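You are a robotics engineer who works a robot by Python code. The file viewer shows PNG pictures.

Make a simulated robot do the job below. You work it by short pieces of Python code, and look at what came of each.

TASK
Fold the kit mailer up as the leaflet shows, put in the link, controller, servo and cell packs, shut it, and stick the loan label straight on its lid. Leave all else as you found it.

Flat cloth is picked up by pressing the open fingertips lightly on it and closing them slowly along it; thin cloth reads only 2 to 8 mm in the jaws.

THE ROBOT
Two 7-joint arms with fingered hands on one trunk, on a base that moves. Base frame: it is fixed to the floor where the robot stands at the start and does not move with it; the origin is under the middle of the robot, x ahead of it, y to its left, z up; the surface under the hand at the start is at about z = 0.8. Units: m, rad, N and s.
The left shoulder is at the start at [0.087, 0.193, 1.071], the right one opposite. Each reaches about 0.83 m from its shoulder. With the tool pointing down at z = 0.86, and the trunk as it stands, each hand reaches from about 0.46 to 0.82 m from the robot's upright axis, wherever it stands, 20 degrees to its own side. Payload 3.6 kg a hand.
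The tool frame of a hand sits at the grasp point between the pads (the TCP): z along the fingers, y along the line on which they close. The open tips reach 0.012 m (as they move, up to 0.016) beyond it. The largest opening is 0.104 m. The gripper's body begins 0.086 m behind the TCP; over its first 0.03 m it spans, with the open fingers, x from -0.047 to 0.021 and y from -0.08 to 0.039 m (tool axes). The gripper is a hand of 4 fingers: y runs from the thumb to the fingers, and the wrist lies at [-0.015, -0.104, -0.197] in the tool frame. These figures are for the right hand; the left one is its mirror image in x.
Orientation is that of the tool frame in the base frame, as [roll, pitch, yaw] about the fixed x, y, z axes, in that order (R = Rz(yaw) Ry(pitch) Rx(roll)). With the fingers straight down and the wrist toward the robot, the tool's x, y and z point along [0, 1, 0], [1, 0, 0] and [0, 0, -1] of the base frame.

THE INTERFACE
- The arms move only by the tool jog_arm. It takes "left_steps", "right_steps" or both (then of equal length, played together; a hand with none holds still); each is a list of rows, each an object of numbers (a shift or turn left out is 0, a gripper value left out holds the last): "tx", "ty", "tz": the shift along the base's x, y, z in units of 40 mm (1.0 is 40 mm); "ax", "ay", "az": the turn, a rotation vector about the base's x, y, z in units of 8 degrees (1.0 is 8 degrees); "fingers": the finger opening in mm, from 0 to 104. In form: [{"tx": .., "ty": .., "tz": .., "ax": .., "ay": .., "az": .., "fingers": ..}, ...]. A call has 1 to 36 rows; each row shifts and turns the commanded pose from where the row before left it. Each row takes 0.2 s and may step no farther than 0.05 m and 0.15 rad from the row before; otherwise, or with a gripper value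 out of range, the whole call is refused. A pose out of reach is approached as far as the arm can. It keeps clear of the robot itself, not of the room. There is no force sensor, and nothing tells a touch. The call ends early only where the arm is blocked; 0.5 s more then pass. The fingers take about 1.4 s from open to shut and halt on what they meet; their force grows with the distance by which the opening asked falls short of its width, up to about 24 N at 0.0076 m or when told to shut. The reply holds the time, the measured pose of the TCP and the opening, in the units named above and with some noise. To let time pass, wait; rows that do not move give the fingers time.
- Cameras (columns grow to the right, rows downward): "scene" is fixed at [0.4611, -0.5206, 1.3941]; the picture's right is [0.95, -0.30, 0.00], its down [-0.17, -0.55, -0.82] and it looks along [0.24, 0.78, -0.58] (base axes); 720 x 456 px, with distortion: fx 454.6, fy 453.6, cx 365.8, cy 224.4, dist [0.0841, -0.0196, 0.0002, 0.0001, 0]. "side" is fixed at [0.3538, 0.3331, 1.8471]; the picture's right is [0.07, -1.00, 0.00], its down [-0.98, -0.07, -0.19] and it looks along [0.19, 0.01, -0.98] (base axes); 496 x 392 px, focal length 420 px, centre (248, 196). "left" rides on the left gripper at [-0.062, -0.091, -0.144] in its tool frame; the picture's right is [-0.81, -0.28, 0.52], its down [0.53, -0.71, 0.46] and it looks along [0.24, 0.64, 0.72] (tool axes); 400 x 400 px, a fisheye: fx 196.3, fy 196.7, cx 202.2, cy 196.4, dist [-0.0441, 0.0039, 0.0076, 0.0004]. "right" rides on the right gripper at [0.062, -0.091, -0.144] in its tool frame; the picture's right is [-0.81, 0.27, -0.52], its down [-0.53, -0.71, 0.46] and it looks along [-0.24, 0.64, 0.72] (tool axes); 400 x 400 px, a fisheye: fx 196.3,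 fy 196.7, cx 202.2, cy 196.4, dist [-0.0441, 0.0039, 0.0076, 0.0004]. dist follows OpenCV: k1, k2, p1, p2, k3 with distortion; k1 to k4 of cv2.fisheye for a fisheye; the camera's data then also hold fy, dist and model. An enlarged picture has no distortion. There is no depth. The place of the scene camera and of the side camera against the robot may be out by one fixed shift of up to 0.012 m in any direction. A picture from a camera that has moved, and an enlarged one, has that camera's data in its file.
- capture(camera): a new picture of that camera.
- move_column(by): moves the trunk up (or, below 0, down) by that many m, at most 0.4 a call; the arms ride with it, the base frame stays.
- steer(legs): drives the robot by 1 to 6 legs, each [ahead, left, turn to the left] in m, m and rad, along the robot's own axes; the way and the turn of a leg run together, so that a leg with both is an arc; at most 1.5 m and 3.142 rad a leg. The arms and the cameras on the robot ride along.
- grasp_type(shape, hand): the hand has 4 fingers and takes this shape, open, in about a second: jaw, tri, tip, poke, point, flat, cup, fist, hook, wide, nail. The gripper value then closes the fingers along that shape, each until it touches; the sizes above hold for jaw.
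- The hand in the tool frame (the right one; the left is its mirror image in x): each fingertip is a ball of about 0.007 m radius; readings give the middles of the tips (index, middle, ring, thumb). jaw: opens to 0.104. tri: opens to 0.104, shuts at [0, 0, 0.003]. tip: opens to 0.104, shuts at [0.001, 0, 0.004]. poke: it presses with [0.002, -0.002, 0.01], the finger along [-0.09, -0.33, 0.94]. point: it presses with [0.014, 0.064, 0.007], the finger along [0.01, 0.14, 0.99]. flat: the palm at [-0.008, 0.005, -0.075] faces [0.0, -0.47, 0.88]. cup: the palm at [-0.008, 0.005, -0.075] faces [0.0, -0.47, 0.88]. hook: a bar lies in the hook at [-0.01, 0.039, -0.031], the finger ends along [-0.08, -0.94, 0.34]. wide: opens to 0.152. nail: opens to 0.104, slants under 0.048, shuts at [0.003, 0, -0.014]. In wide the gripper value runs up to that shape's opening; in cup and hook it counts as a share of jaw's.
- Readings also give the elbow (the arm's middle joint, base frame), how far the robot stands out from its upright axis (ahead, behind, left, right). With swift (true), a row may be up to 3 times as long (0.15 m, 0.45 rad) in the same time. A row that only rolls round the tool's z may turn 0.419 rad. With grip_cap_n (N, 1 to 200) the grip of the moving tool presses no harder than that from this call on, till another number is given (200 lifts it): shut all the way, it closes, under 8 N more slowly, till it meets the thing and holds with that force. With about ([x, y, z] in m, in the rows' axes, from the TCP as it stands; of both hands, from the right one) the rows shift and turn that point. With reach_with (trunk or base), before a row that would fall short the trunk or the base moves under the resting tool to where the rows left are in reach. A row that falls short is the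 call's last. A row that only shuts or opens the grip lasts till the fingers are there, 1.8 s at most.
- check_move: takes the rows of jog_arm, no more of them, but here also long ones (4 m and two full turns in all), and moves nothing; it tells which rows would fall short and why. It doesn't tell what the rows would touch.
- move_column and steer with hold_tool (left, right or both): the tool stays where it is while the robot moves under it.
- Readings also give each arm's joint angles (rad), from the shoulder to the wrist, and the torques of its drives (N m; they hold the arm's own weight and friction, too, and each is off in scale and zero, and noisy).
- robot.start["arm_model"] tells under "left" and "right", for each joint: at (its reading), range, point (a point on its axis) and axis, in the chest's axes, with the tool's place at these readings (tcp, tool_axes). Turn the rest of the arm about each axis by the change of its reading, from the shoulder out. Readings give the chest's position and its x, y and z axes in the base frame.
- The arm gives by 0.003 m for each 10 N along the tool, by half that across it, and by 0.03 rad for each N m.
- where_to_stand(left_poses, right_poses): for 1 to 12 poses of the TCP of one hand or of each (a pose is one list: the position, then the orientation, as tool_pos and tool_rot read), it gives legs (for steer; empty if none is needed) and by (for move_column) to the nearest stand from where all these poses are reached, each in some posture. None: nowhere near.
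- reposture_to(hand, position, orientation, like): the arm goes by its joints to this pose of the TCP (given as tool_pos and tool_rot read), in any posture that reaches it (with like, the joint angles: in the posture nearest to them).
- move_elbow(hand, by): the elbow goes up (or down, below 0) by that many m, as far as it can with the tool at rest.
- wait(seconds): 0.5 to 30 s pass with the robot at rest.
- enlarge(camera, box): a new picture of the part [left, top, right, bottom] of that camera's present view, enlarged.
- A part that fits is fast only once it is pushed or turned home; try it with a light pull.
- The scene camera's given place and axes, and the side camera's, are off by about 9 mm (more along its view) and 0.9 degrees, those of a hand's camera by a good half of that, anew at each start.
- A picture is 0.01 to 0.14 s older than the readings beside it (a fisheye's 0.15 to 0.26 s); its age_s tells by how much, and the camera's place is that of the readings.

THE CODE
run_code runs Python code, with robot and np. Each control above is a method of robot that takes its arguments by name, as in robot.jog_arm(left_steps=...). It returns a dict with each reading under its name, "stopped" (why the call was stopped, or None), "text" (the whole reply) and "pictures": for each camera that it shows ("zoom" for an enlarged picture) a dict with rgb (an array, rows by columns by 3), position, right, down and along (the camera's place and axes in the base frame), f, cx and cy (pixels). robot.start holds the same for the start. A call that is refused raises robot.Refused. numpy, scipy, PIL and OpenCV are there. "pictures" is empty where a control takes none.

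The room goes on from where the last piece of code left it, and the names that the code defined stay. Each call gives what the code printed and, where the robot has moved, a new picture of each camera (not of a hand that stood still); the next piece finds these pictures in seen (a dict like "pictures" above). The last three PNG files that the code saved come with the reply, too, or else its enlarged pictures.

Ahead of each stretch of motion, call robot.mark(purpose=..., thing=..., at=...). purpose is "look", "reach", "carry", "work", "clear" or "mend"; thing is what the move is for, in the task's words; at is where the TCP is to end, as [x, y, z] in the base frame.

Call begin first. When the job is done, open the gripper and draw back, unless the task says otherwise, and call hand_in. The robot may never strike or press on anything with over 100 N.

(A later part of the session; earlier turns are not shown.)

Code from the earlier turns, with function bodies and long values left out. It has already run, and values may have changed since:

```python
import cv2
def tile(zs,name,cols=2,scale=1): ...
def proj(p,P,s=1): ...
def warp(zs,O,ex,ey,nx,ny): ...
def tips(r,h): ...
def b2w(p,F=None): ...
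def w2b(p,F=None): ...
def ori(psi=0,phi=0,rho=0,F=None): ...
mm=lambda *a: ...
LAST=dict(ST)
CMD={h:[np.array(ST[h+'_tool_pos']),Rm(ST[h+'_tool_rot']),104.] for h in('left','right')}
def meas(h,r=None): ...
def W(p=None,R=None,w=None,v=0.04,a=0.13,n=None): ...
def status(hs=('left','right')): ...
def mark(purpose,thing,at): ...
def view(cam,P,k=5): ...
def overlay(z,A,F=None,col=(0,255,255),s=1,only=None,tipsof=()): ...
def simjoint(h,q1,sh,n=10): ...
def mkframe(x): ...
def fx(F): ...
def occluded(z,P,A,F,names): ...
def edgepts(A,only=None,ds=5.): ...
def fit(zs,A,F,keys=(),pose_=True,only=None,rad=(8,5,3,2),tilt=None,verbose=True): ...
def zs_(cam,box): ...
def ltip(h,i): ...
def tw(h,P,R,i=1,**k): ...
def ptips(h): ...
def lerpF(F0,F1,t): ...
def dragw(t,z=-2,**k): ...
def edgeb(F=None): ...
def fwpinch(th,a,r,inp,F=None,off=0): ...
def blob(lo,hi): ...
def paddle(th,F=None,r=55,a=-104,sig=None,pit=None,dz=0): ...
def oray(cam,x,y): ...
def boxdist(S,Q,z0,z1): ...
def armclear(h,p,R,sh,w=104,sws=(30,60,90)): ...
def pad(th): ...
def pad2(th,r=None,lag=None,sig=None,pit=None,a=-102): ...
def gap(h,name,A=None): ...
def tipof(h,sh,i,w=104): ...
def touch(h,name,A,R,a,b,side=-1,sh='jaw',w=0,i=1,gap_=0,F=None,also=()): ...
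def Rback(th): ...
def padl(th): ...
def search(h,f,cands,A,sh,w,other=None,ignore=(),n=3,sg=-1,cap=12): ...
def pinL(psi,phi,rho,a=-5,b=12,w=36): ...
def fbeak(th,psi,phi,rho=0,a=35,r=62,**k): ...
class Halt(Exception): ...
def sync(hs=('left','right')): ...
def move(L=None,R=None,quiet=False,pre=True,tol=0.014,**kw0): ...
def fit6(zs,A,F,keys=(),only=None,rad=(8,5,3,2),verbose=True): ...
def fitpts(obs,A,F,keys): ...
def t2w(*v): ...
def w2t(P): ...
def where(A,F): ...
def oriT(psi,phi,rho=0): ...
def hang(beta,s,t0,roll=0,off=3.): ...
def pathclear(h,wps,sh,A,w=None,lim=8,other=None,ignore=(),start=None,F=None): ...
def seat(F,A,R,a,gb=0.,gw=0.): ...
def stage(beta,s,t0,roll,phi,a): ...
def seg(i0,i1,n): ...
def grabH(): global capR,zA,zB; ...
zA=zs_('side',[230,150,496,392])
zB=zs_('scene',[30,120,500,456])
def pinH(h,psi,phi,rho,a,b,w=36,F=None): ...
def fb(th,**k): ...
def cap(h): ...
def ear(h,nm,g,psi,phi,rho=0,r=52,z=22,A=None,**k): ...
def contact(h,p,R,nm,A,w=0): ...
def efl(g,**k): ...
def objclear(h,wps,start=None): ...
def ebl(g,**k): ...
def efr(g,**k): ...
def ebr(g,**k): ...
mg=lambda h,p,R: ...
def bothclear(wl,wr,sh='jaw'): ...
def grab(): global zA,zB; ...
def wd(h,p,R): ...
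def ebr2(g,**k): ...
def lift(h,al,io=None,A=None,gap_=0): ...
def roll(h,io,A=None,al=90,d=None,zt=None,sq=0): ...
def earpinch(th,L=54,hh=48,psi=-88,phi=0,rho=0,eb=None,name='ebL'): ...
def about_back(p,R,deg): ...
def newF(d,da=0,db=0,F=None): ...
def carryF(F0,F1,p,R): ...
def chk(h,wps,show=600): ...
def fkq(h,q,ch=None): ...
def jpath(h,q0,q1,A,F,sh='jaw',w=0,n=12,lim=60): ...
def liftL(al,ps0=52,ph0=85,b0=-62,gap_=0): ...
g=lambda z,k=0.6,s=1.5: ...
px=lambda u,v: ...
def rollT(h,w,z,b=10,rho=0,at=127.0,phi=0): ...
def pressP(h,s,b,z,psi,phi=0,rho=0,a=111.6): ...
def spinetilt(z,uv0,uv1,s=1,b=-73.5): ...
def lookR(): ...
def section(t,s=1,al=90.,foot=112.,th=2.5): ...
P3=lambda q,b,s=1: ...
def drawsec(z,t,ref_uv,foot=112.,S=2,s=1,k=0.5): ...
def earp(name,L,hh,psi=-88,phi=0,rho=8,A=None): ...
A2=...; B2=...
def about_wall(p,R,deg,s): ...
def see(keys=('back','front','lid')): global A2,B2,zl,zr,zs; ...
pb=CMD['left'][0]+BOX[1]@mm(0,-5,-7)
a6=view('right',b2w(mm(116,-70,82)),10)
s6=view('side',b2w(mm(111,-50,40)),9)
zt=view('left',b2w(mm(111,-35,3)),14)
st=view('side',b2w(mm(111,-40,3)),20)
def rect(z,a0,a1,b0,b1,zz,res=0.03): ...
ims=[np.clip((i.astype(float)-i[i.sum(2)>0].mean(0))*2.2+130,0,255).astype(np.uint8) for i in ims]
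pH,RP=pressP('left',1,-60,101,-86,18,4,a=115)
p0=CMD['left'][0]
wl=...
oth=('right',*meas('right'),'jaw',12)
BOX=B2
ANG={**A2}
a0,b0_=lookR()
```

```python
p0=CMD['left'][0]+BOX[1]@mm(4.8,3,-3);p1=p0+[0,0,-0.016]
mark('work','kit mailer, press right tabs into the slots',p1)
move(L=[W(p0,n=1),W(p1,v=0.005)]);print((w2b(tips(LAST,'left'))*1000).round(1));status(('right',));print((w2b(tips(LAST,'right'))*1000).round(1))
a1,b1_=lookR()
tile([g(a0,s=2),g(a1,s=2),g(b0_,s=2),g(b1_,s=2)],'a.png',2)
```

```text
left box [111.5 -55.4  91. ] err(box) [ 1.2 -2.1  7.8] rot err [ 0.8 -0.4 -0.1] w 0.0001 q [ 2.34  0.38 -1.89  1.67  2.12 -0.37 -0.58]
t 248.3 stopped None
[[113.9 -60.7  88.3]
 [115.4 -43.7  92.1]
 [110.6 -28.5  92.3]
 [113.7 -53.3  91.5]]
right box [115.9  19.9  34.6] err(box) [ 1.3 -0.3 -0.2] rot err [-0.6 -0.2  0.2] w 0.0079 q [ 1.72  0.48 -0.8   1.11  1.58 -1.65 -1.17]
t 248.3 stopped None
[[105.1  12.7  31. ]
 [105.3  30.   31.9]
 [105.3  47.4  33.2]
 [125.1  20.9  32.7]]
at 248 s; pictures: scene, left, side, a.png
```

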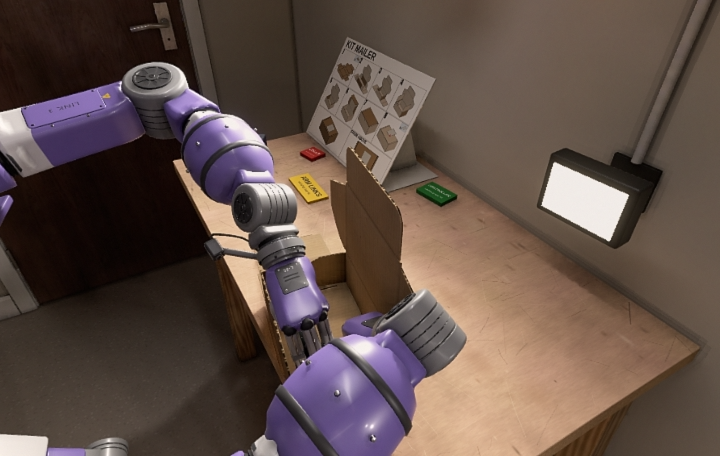

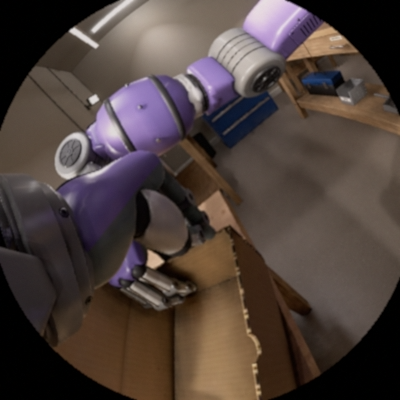

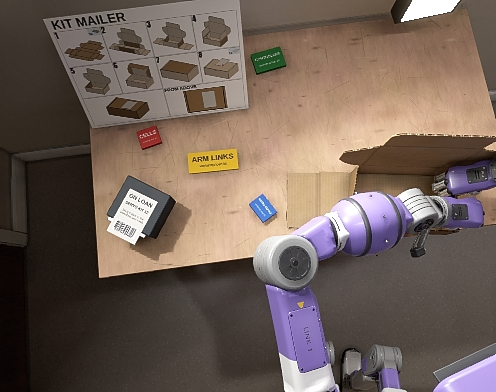

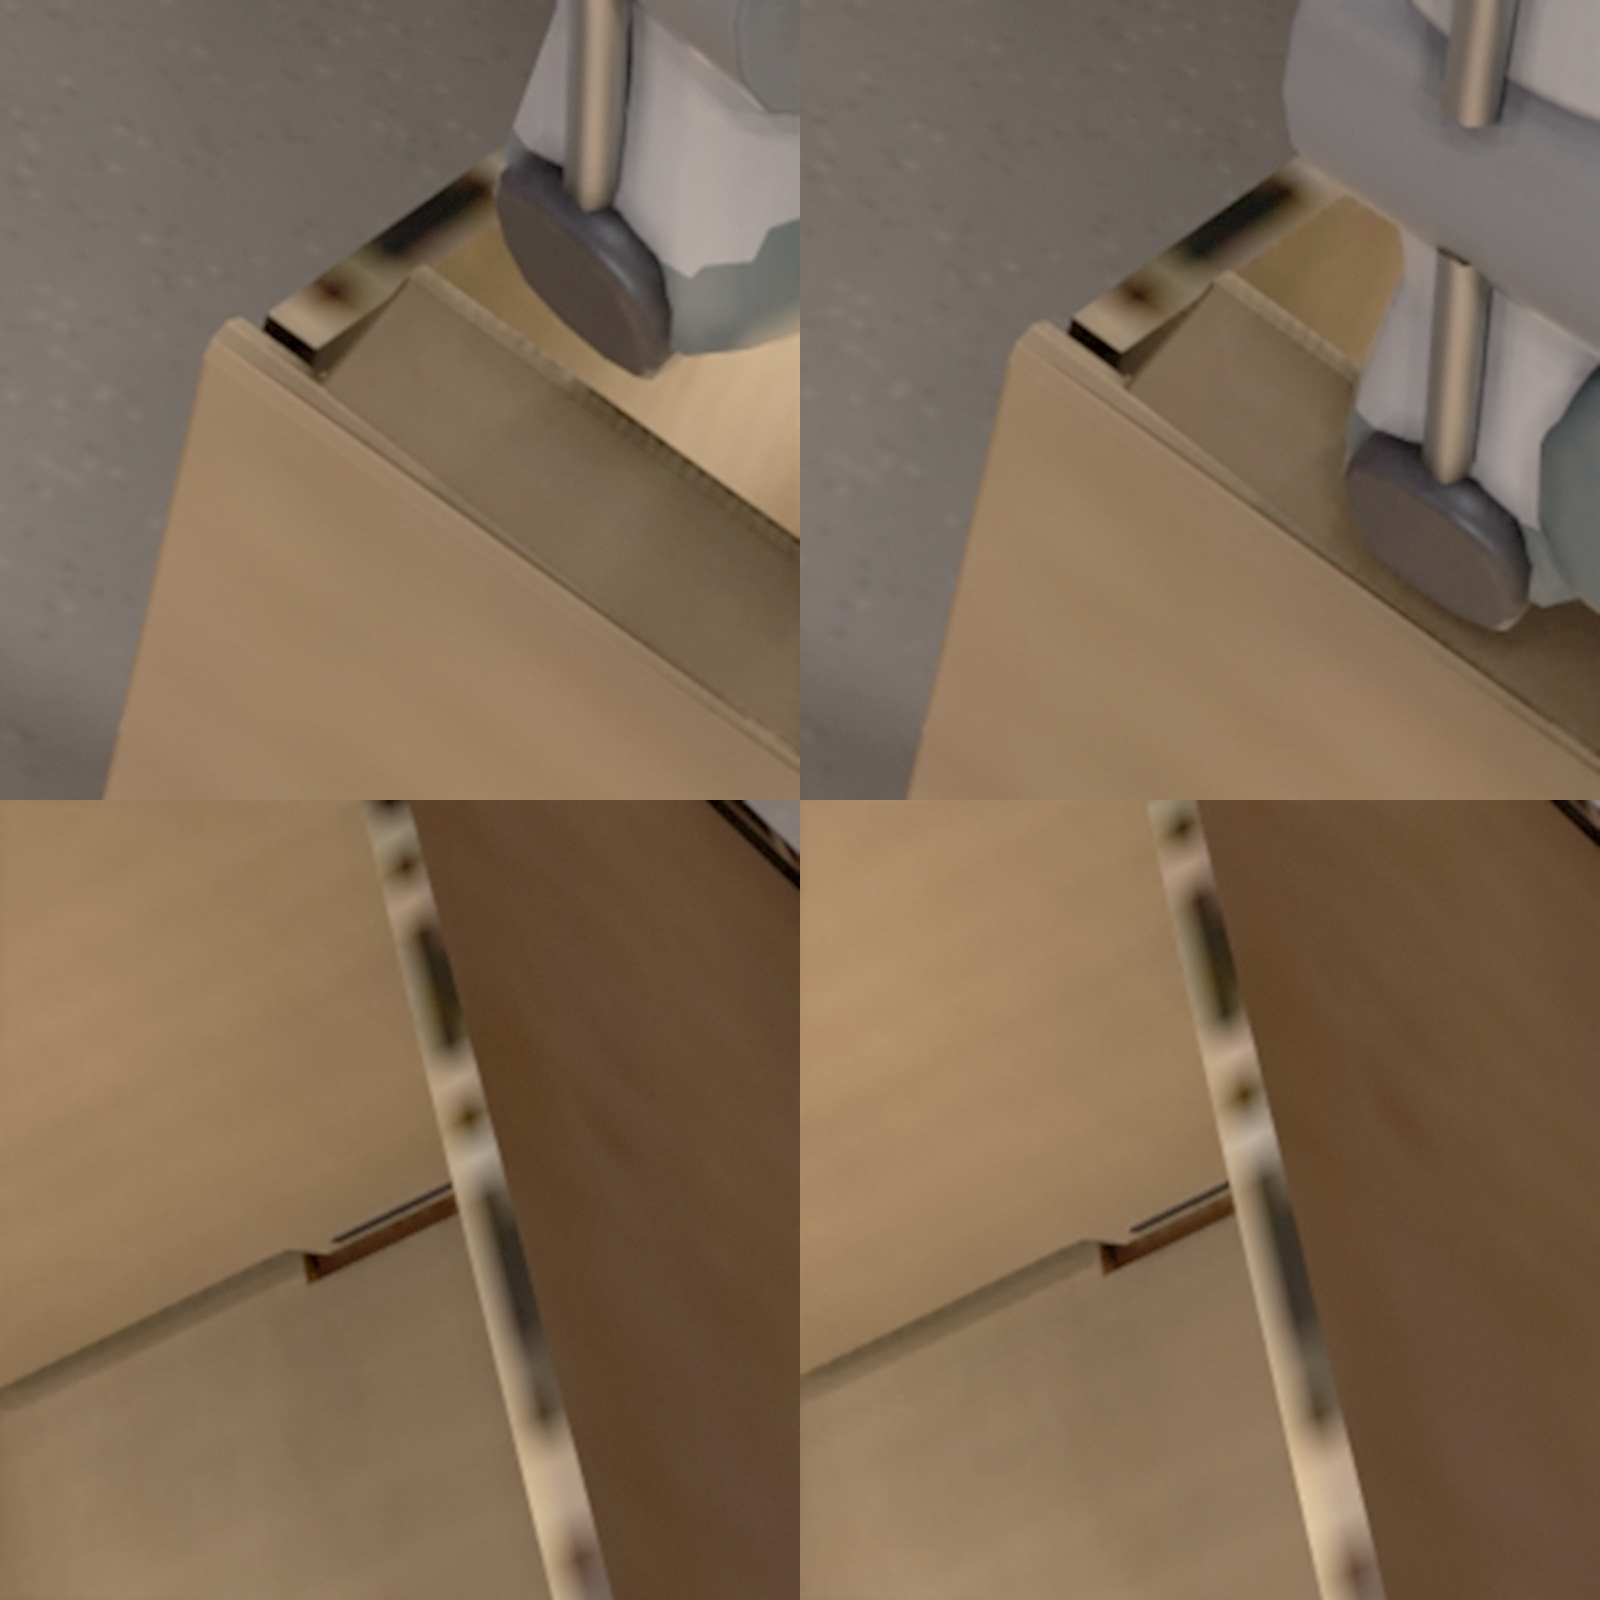

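```python
p2=CMD['left'][0]+BOX[1]@mm(-2,0,-3)
move(L=[W(n=1),W(p2,n=3)],R=[W(CMD['right'][0]+BOX[1]@mm(1,0,0),w=11,n=1),W(n=3)],tol=0.02);print((w2b(tips(LAST,'left'))*1000).round(1));print((w2b(tips(LAST,'right'))*1000).round(1))
a2,b2_=lookR()
tile([g(a1,s=2),g(a2,s=2),g(b1_,s=2),g(b2_,s=2)],'a.png',2)
```

```text
left box [109.8 -54.1  92.5] err(box) [ 1.6 -0.9 12.3] rot err [ 0.7 -0.7  0. ] w 0.0001 q [ 2.33  0.39 -1.89  1.67  2.12 -0.37 -0.59]
right box [116.7  19.6  34.9] err(box) [ 1.1 -0.7  0.1] rot err [-0.7 -0.3  0.3] w 0.0113 q [ 1.72  0.48 -0.8   1.11  1.58 -1.65 -1.17]
t 249.6 stopped None
[[113.3 -60.   89.1]
 [113.8 -42.5  91.3]
 [108.9 -27.2  93.7]
 [112.1 -52.1  93. ]]
[[103.9  12.3  30.2]
 [103.5  29.5  31.3]
 [103.9  45.8  32.7]
 [127.9  20.3  32.6]]
at 250 s; pictures: scene, right, side, a.png
```

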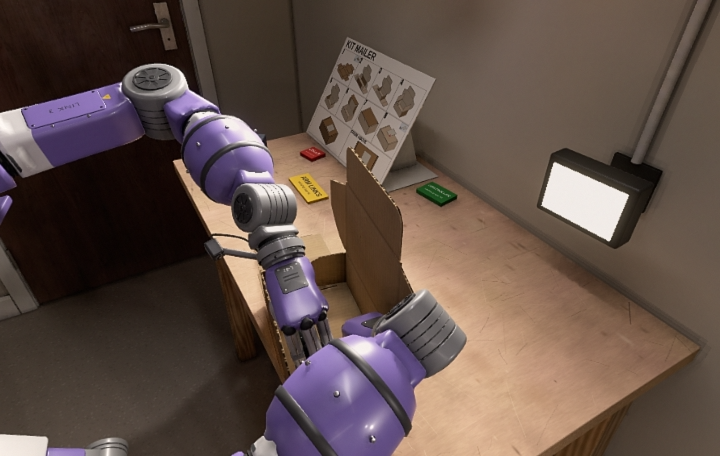

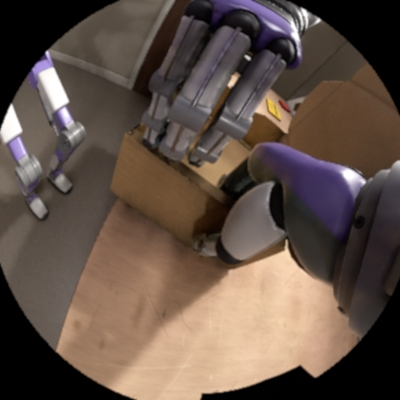

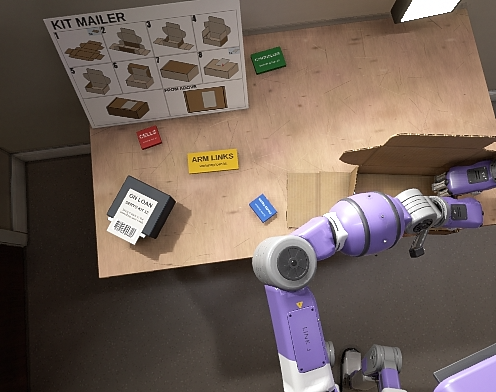

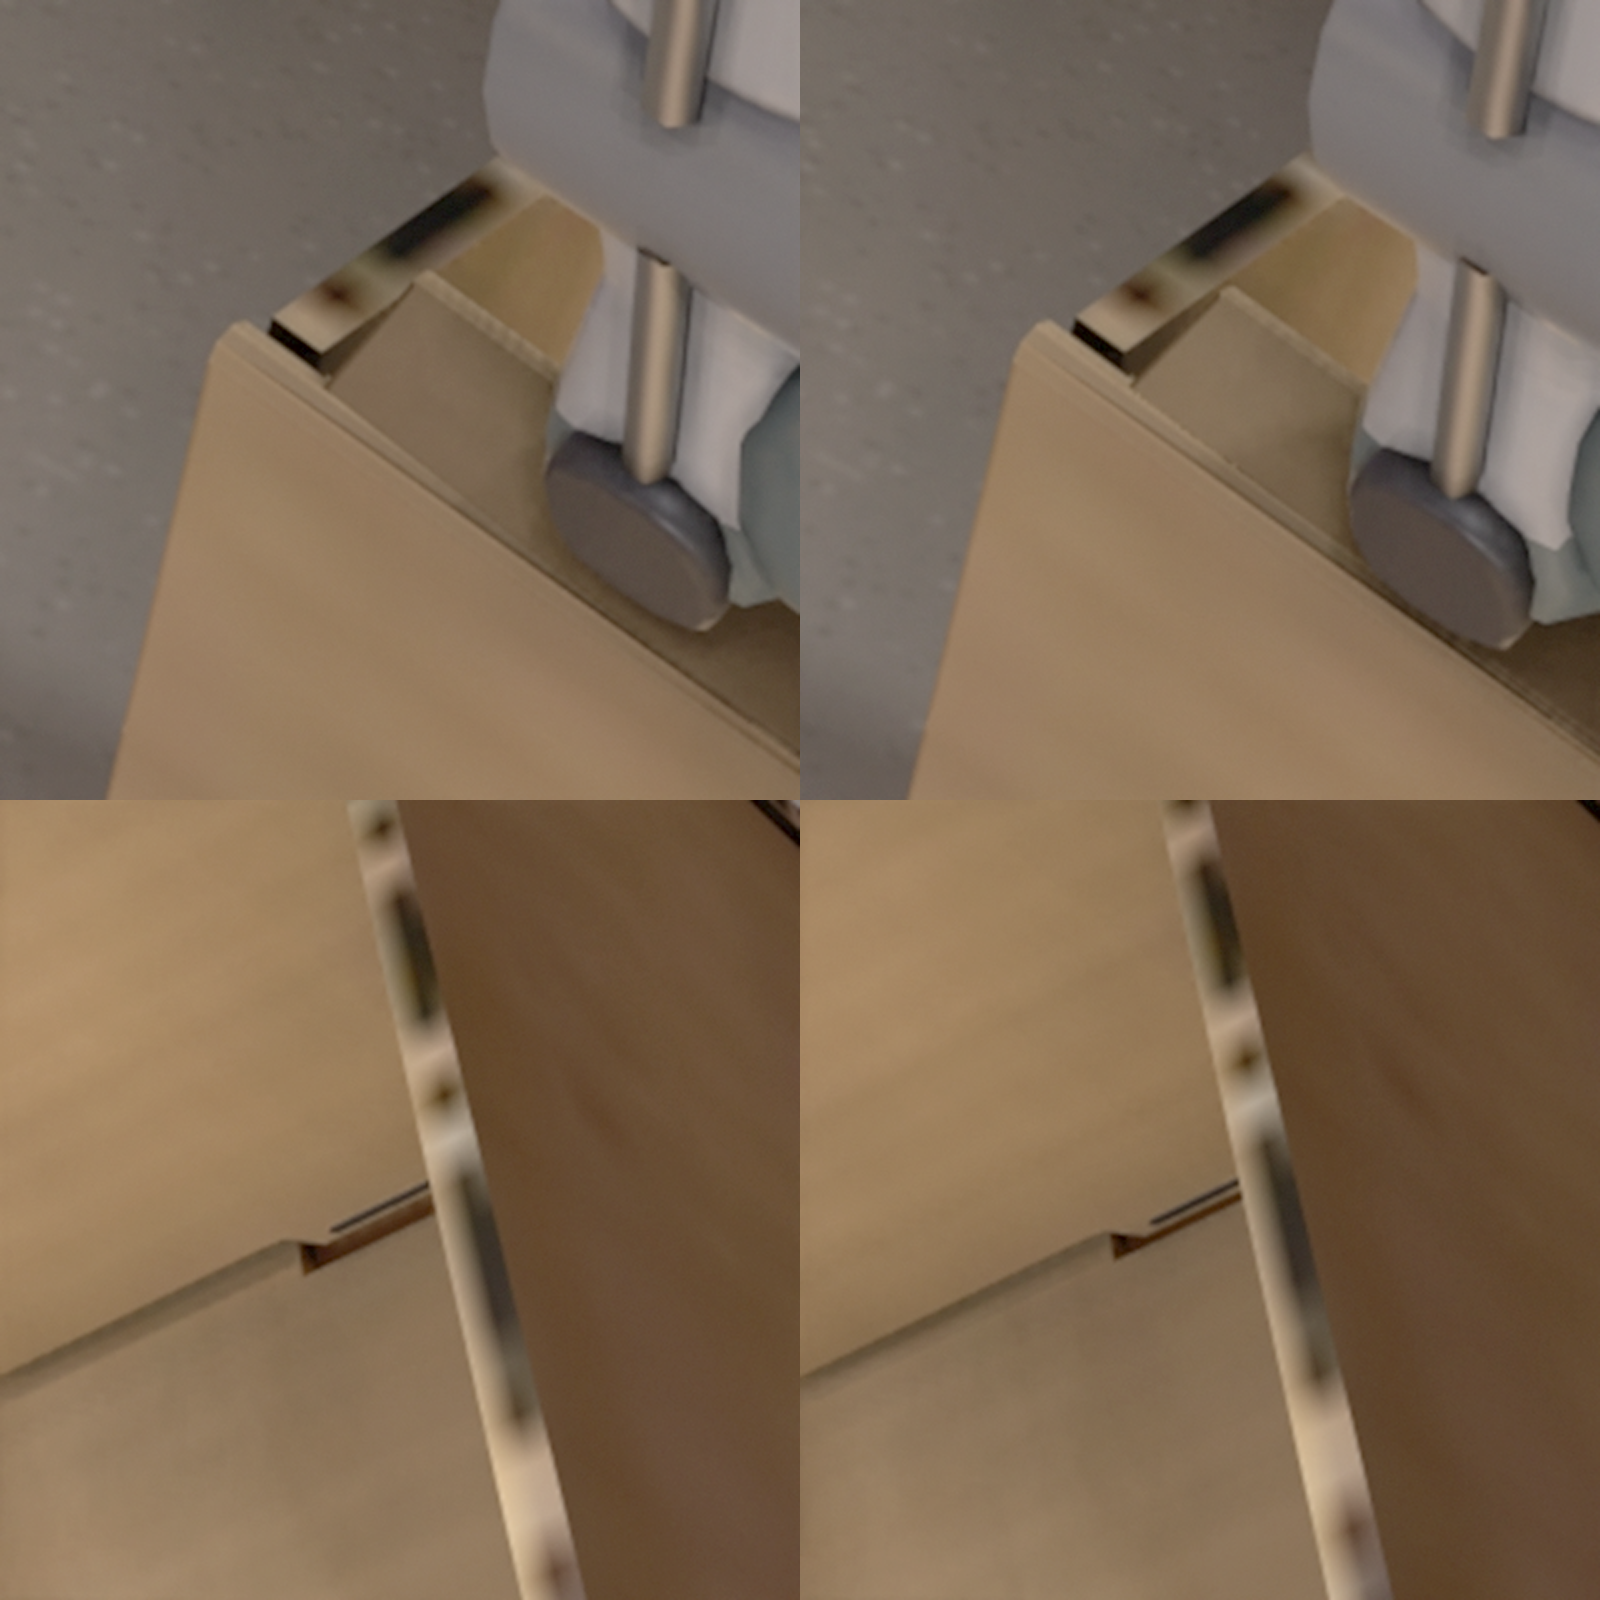

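```python
c0=CMD['left'][0].copy()
pu=c0+BOX[1]@mm(-1,0,13);pv=c0+BOX[1]@mm(-3.5,0,17)
move(L=[W(pu,n=2),W(pv,n=1)],tol=0.02);print((w2b(tips(LAST,'left'))*1000).round(1));status(('right',));print((w2b(tips(LAST,'right'))*1000).round(1))
a3,b3_=lookR()
tile([g(a2,s=2),g(a3,s=2),g(b2_,s=2),g(b3_,s=2)],'a.png',2)
```

```text
left box [103.6 -54.9  95.3] err(box) [-1.2 -1.6 -1.9] rot err [-0.   0.3 -0.1] w 0.0001 q [ 2.34  0.4  -1.88  1.68  2.13 -0.4  -0.58]
t 251.0 stopped None
[[107.6 -60.6  92. ]
 [106.6 -43.3  93.3]
 [105.2 -27.9  97.4]
 [105.5 -52.1  95.3]]
right box [116.5  20.6  35.7] err(box) [0.9 0.3 0.9] rot err [-0.6 -0.2  0.1] w 0.0102 q [ 1.72  0.48 -0.8   1.11  1.58 -1.66 -1.17]
t 251.0 stopped None
[[105.2  14.1  32. ]
 [103.4  30.6  32.2]
 [105.   47.4  33.4]
 [128.2  21.7  31.8]]
at 251 s; pictures: scene, left, side, a.png
```

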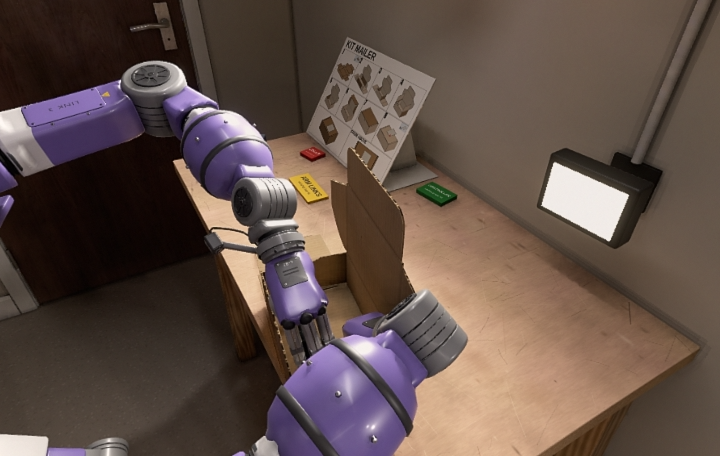

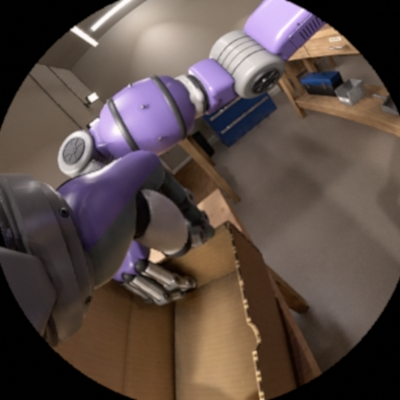

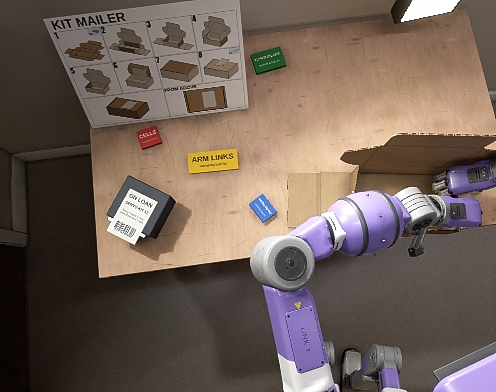

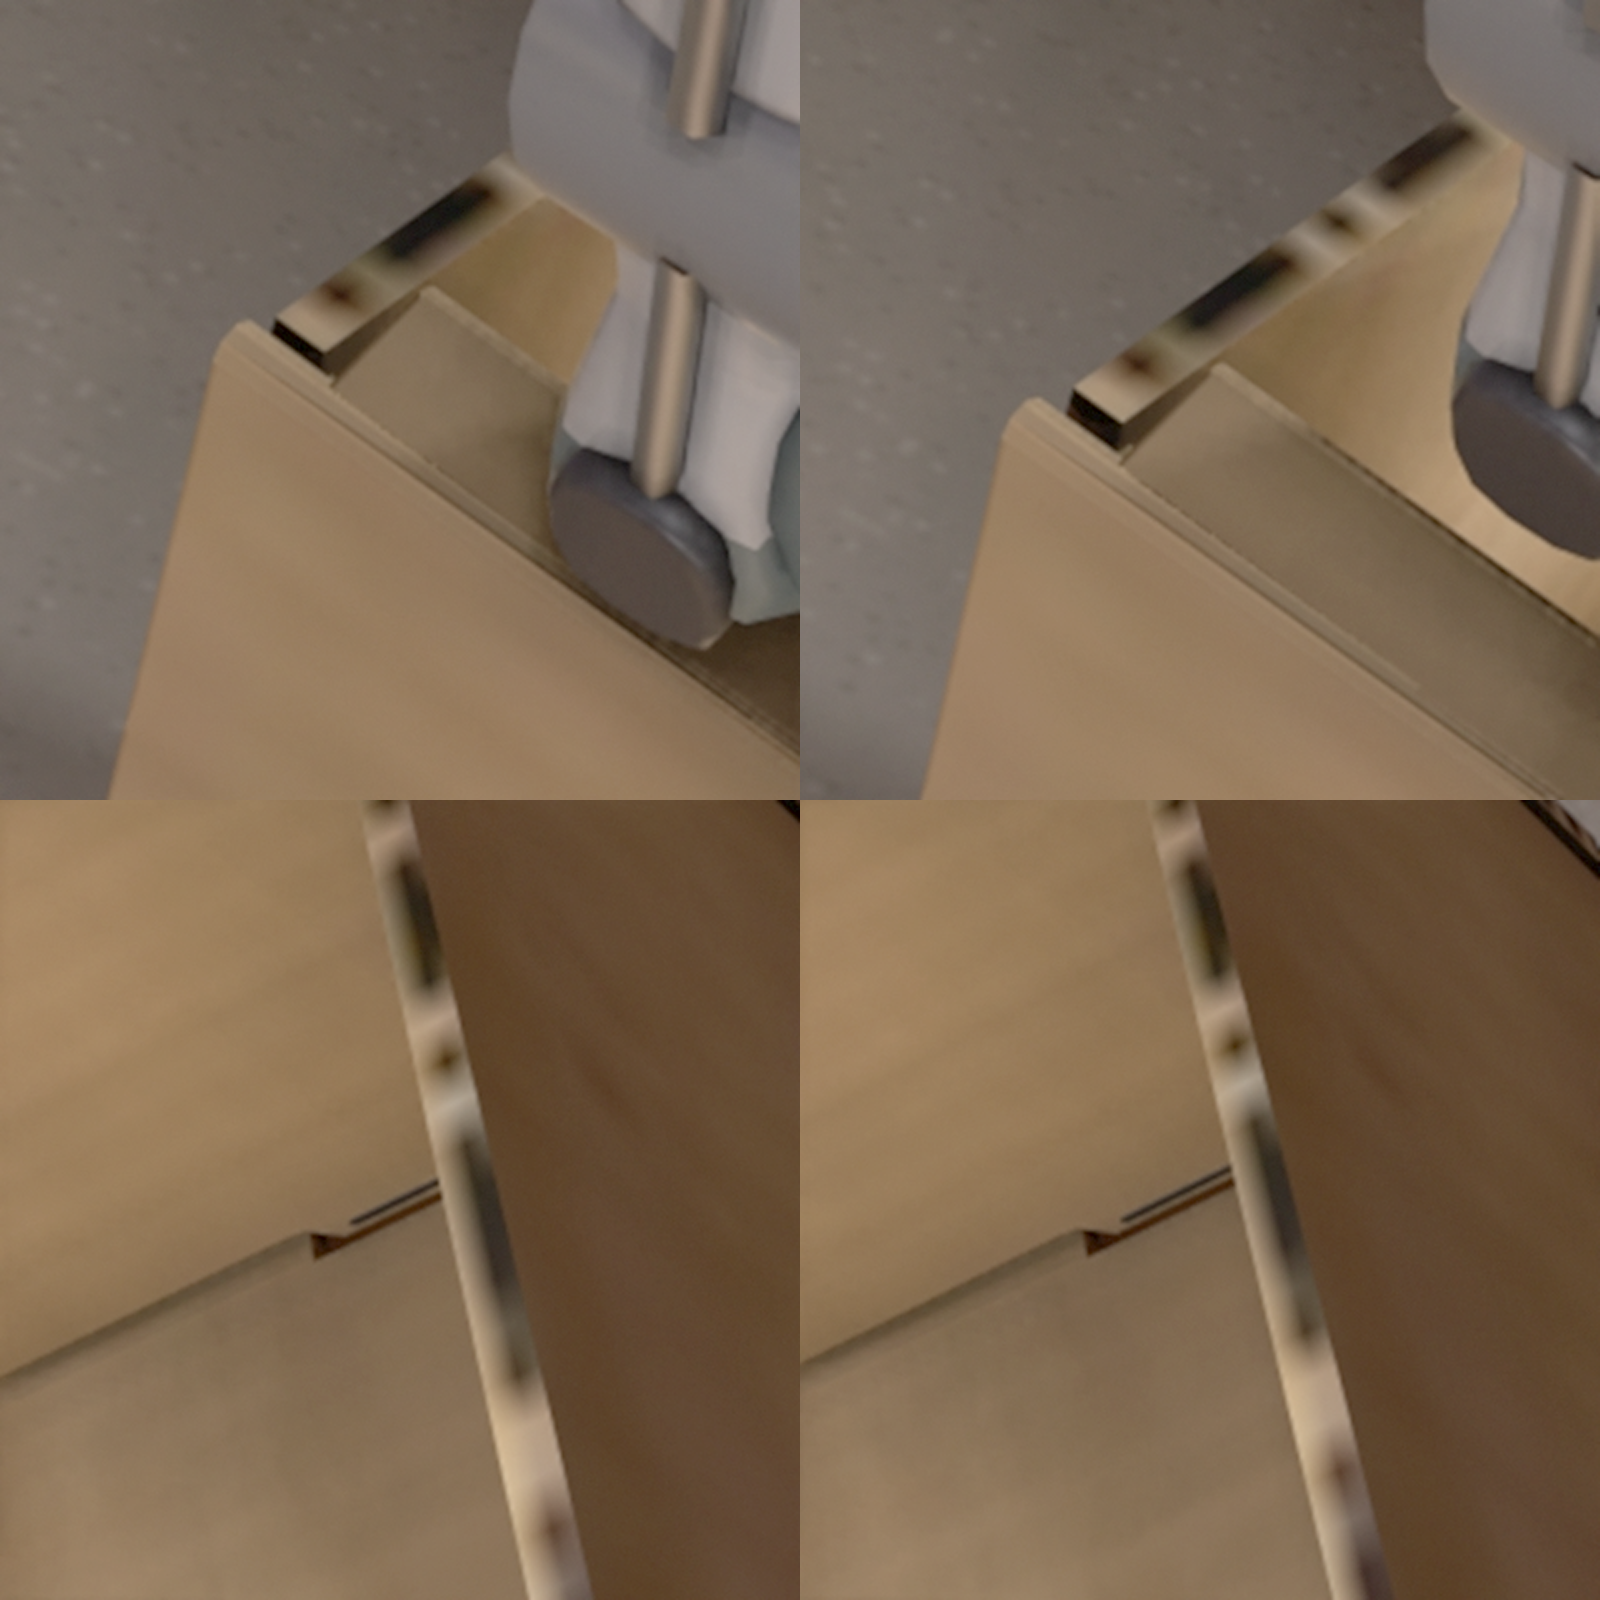

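```python
p1=CMD['left'][0]+BOX[1]@mm(0.5,0,-15)
move(L=[W(p1,v=0.005)]);print((w2b(tips(LAST,'left'))*1000).round(1));status(('right',));print((w2b(tips(LAST,'right'))*1000).round(1))
a4,b4_=lookR()
tile([g(a3,s=2),g(a4,s=2),g(b3_,s=2),g(b4_,s=2)],'a.png',2)
```

```text
left box [104.  -54.8  82.2] err(box) [-1.3 -1.5  0. ] rot err [0.2 0.2 0. ] w 0.0001 q [ 2.34  0.39 -1.91  1.67  2.14 -0.37 -0.61]
t 252.3 stopped None
[[104.8 -58.7  79.6]
 [107.2 -42.8  81.3]
 [105.6 -27.8  84.4]
 [106.6 -51.2  83. ]]
right box [116.6  20.5  35.5] err(box) [1.  0.2 0.7] rot err [-0.6 -0.2  0.2] w 0.0101 q [ 1.73  0.49 -0.8   1.12  1.59 -1.66 -1.16]
t 252.3 stopped None
[[106.5  13.8  33.2]
 [104.9  30.4  32.5]
 [105.   47.3  33.2]
 [128.3  21.6  31.6]]
at 252 s; pictures: scene, left, side, a.png
```

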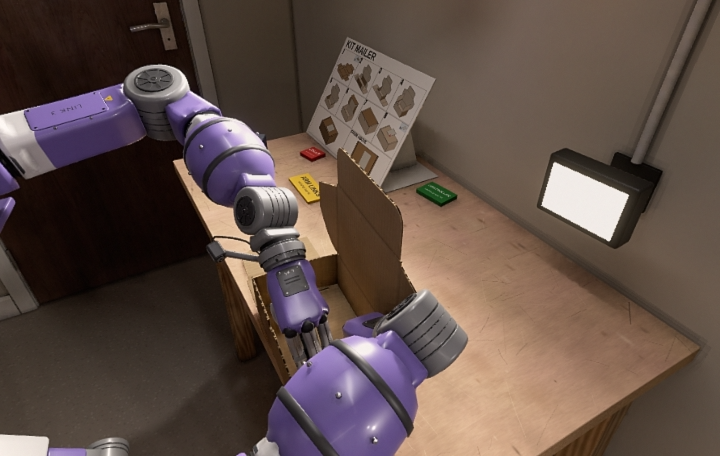

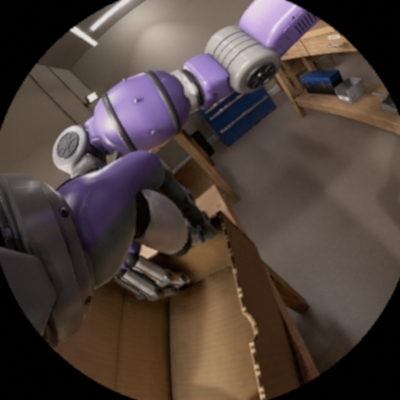

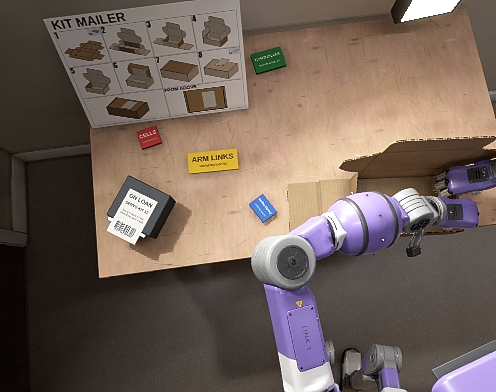

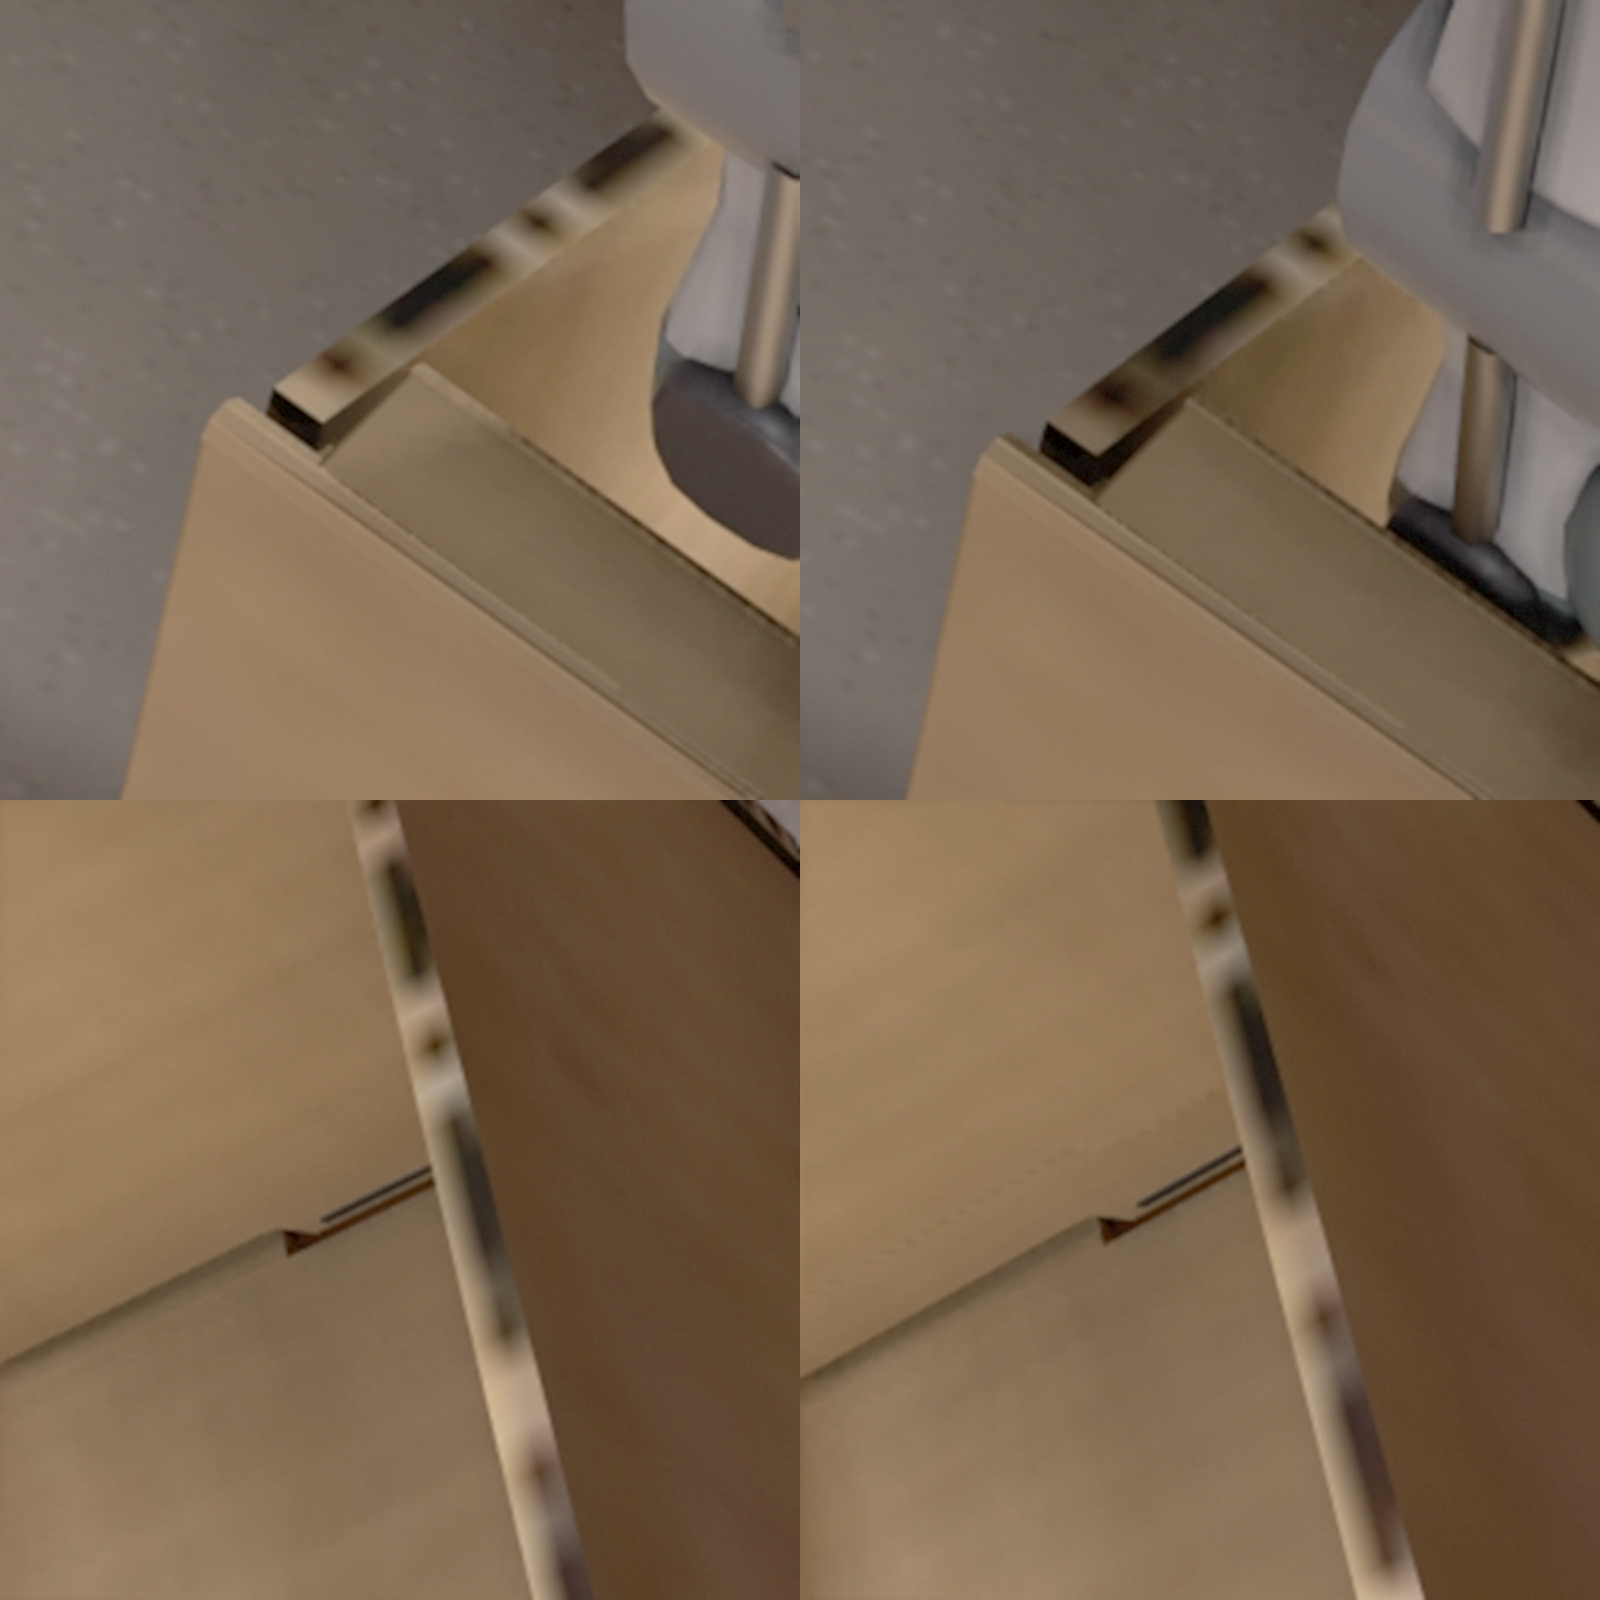

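```python
see();BOX=B2;ANG={**A2}
for z in (b1_,b4_):
    c=w2b(z['position'])*1000;print(c.round(0),'factor',round((110-c[0])/(c[2]-2.5),2))
def enh(i): return np.clip((i.astype(float)-i[i.sum(2)>0].mean(0))*2.0+130,0,255).astype(np.uint8)
zt2=view('left',b2w(mm(111,-28,3)),14)
ims=[enh(rect(z,98,122,-45,-15,2.5,res=0.04)) for z in (b1_,b3_,zt2)]
for i in ims:
    for a in range(98,122,2): cv2.line(i,(int((a-98)/0.04),0),(int((a-98)/0.04),15),(255,255,0),1);cv2.putText(i,str(a),(int((a-98)/0.04)-14,30),0,0.45,(255,255,0),1)
tile(ims,'a.png',3)
tile([drawsec(a4,t,(190,452))[300:640,100:500] for t in (0,10,18,26)],'b.png',4,1.2)
```

```text
box [560.3 -24.6] -84.6 {'back': 83.0, 'front': 88.3, 'lid': 9.8}
[ -32. -129.  198.] factor 0.73
[ -37. -127.  188.] factor 0.79
at 252 s; pictures: a.png, b.png
```

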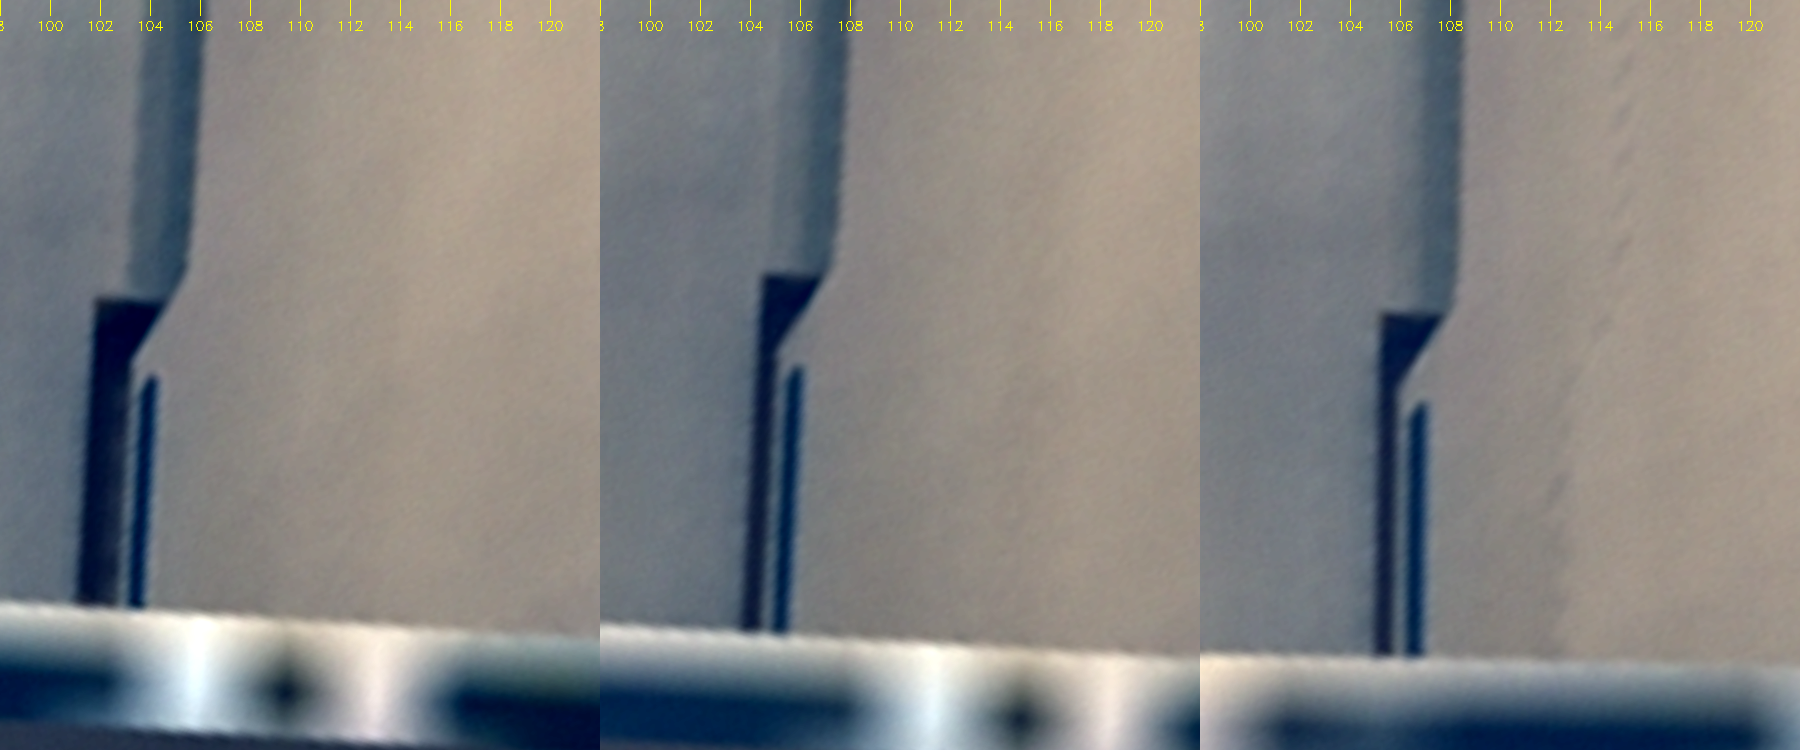

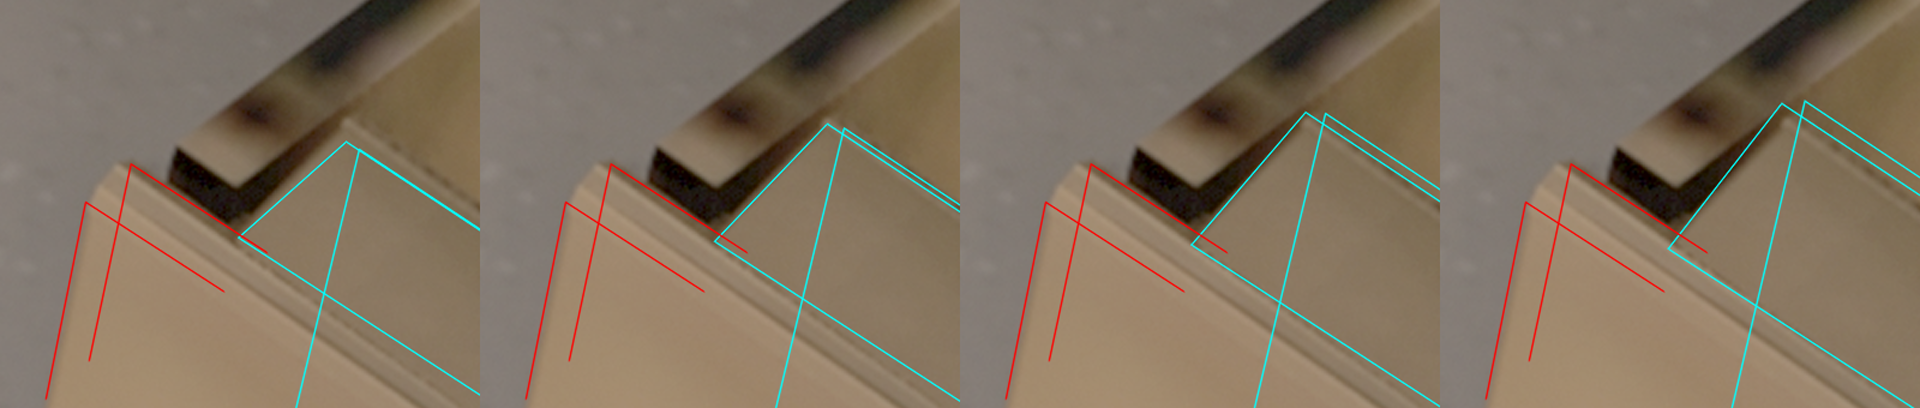

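```python
c0=CMD['left'][0].copy()
move(L=[W(c0+BOX[1]@mm(-1,0,8),n=1),W(c0+BOX[1]@mm(3,0,18),n=2)],quiet=True)
ANG.update(back=90.5,lid=-0.8,front=89.3);see();BOX=B2;ANG={**A2};status();print((w2b(tips(LAST,'left'))*1000).round(1));print((w2b(tips(LAST,'right'))*1000).round(1))
z7=view('right',b2w(mm(115,-60,84)),5);z5=view('left',b2w(mm(112,-50,50)),4)
tile([overlay({**z7,'rgb':g(z7,s=1)},ANG,BOX,s=2,only=('inR','outR'),tipsof=('left',)),overlay({**z5,'rgb':g(z5,s=1)},ANG,BOX,s=2,only=('inR',),tipsof=('left',))],'a.png',2)
tile([overlay(zA,ANG,BOX,s=2),overlay(zB,ANG,BOX,s=1.3)],'b.png',2,0.95)
```

```text
box [555.6 -21. ] -83.5 {'back': 90.4, 'front': 90.3, 'lid': -1.1}
left box [101.  -53.6  98.4] err(box) [-1.2 -1.5 -1.8] rot err [0.1 0.2 0.1] w 0.0001 q [ 2.37  0.39 -1.89  1.67  2.15 -0.4  -0.58]
right box [115.8  20.6  35.4] err(box) [0.7 0.2 0.6] rot err [-0.6 -0.2  0.2] w 0.0109 q [ 1.73  0.48 -0.8   1.12  1.59 -1.66 -1.16]
t 253.6 stopped None
[[101.  -58.1  96. ]
 [106.9 -42.5  96.5]
 [104.6 -26.8 100.6]
 [104.2 -51.9 101.2]]
[[103.9  14.   31. ]
 [104.8  31.4  32.4]
 [105.1  47.7  33.7]
 [127.   19.8  33.6]]
at 254 s; pictures: scene, left, side, a.png, b.png
```

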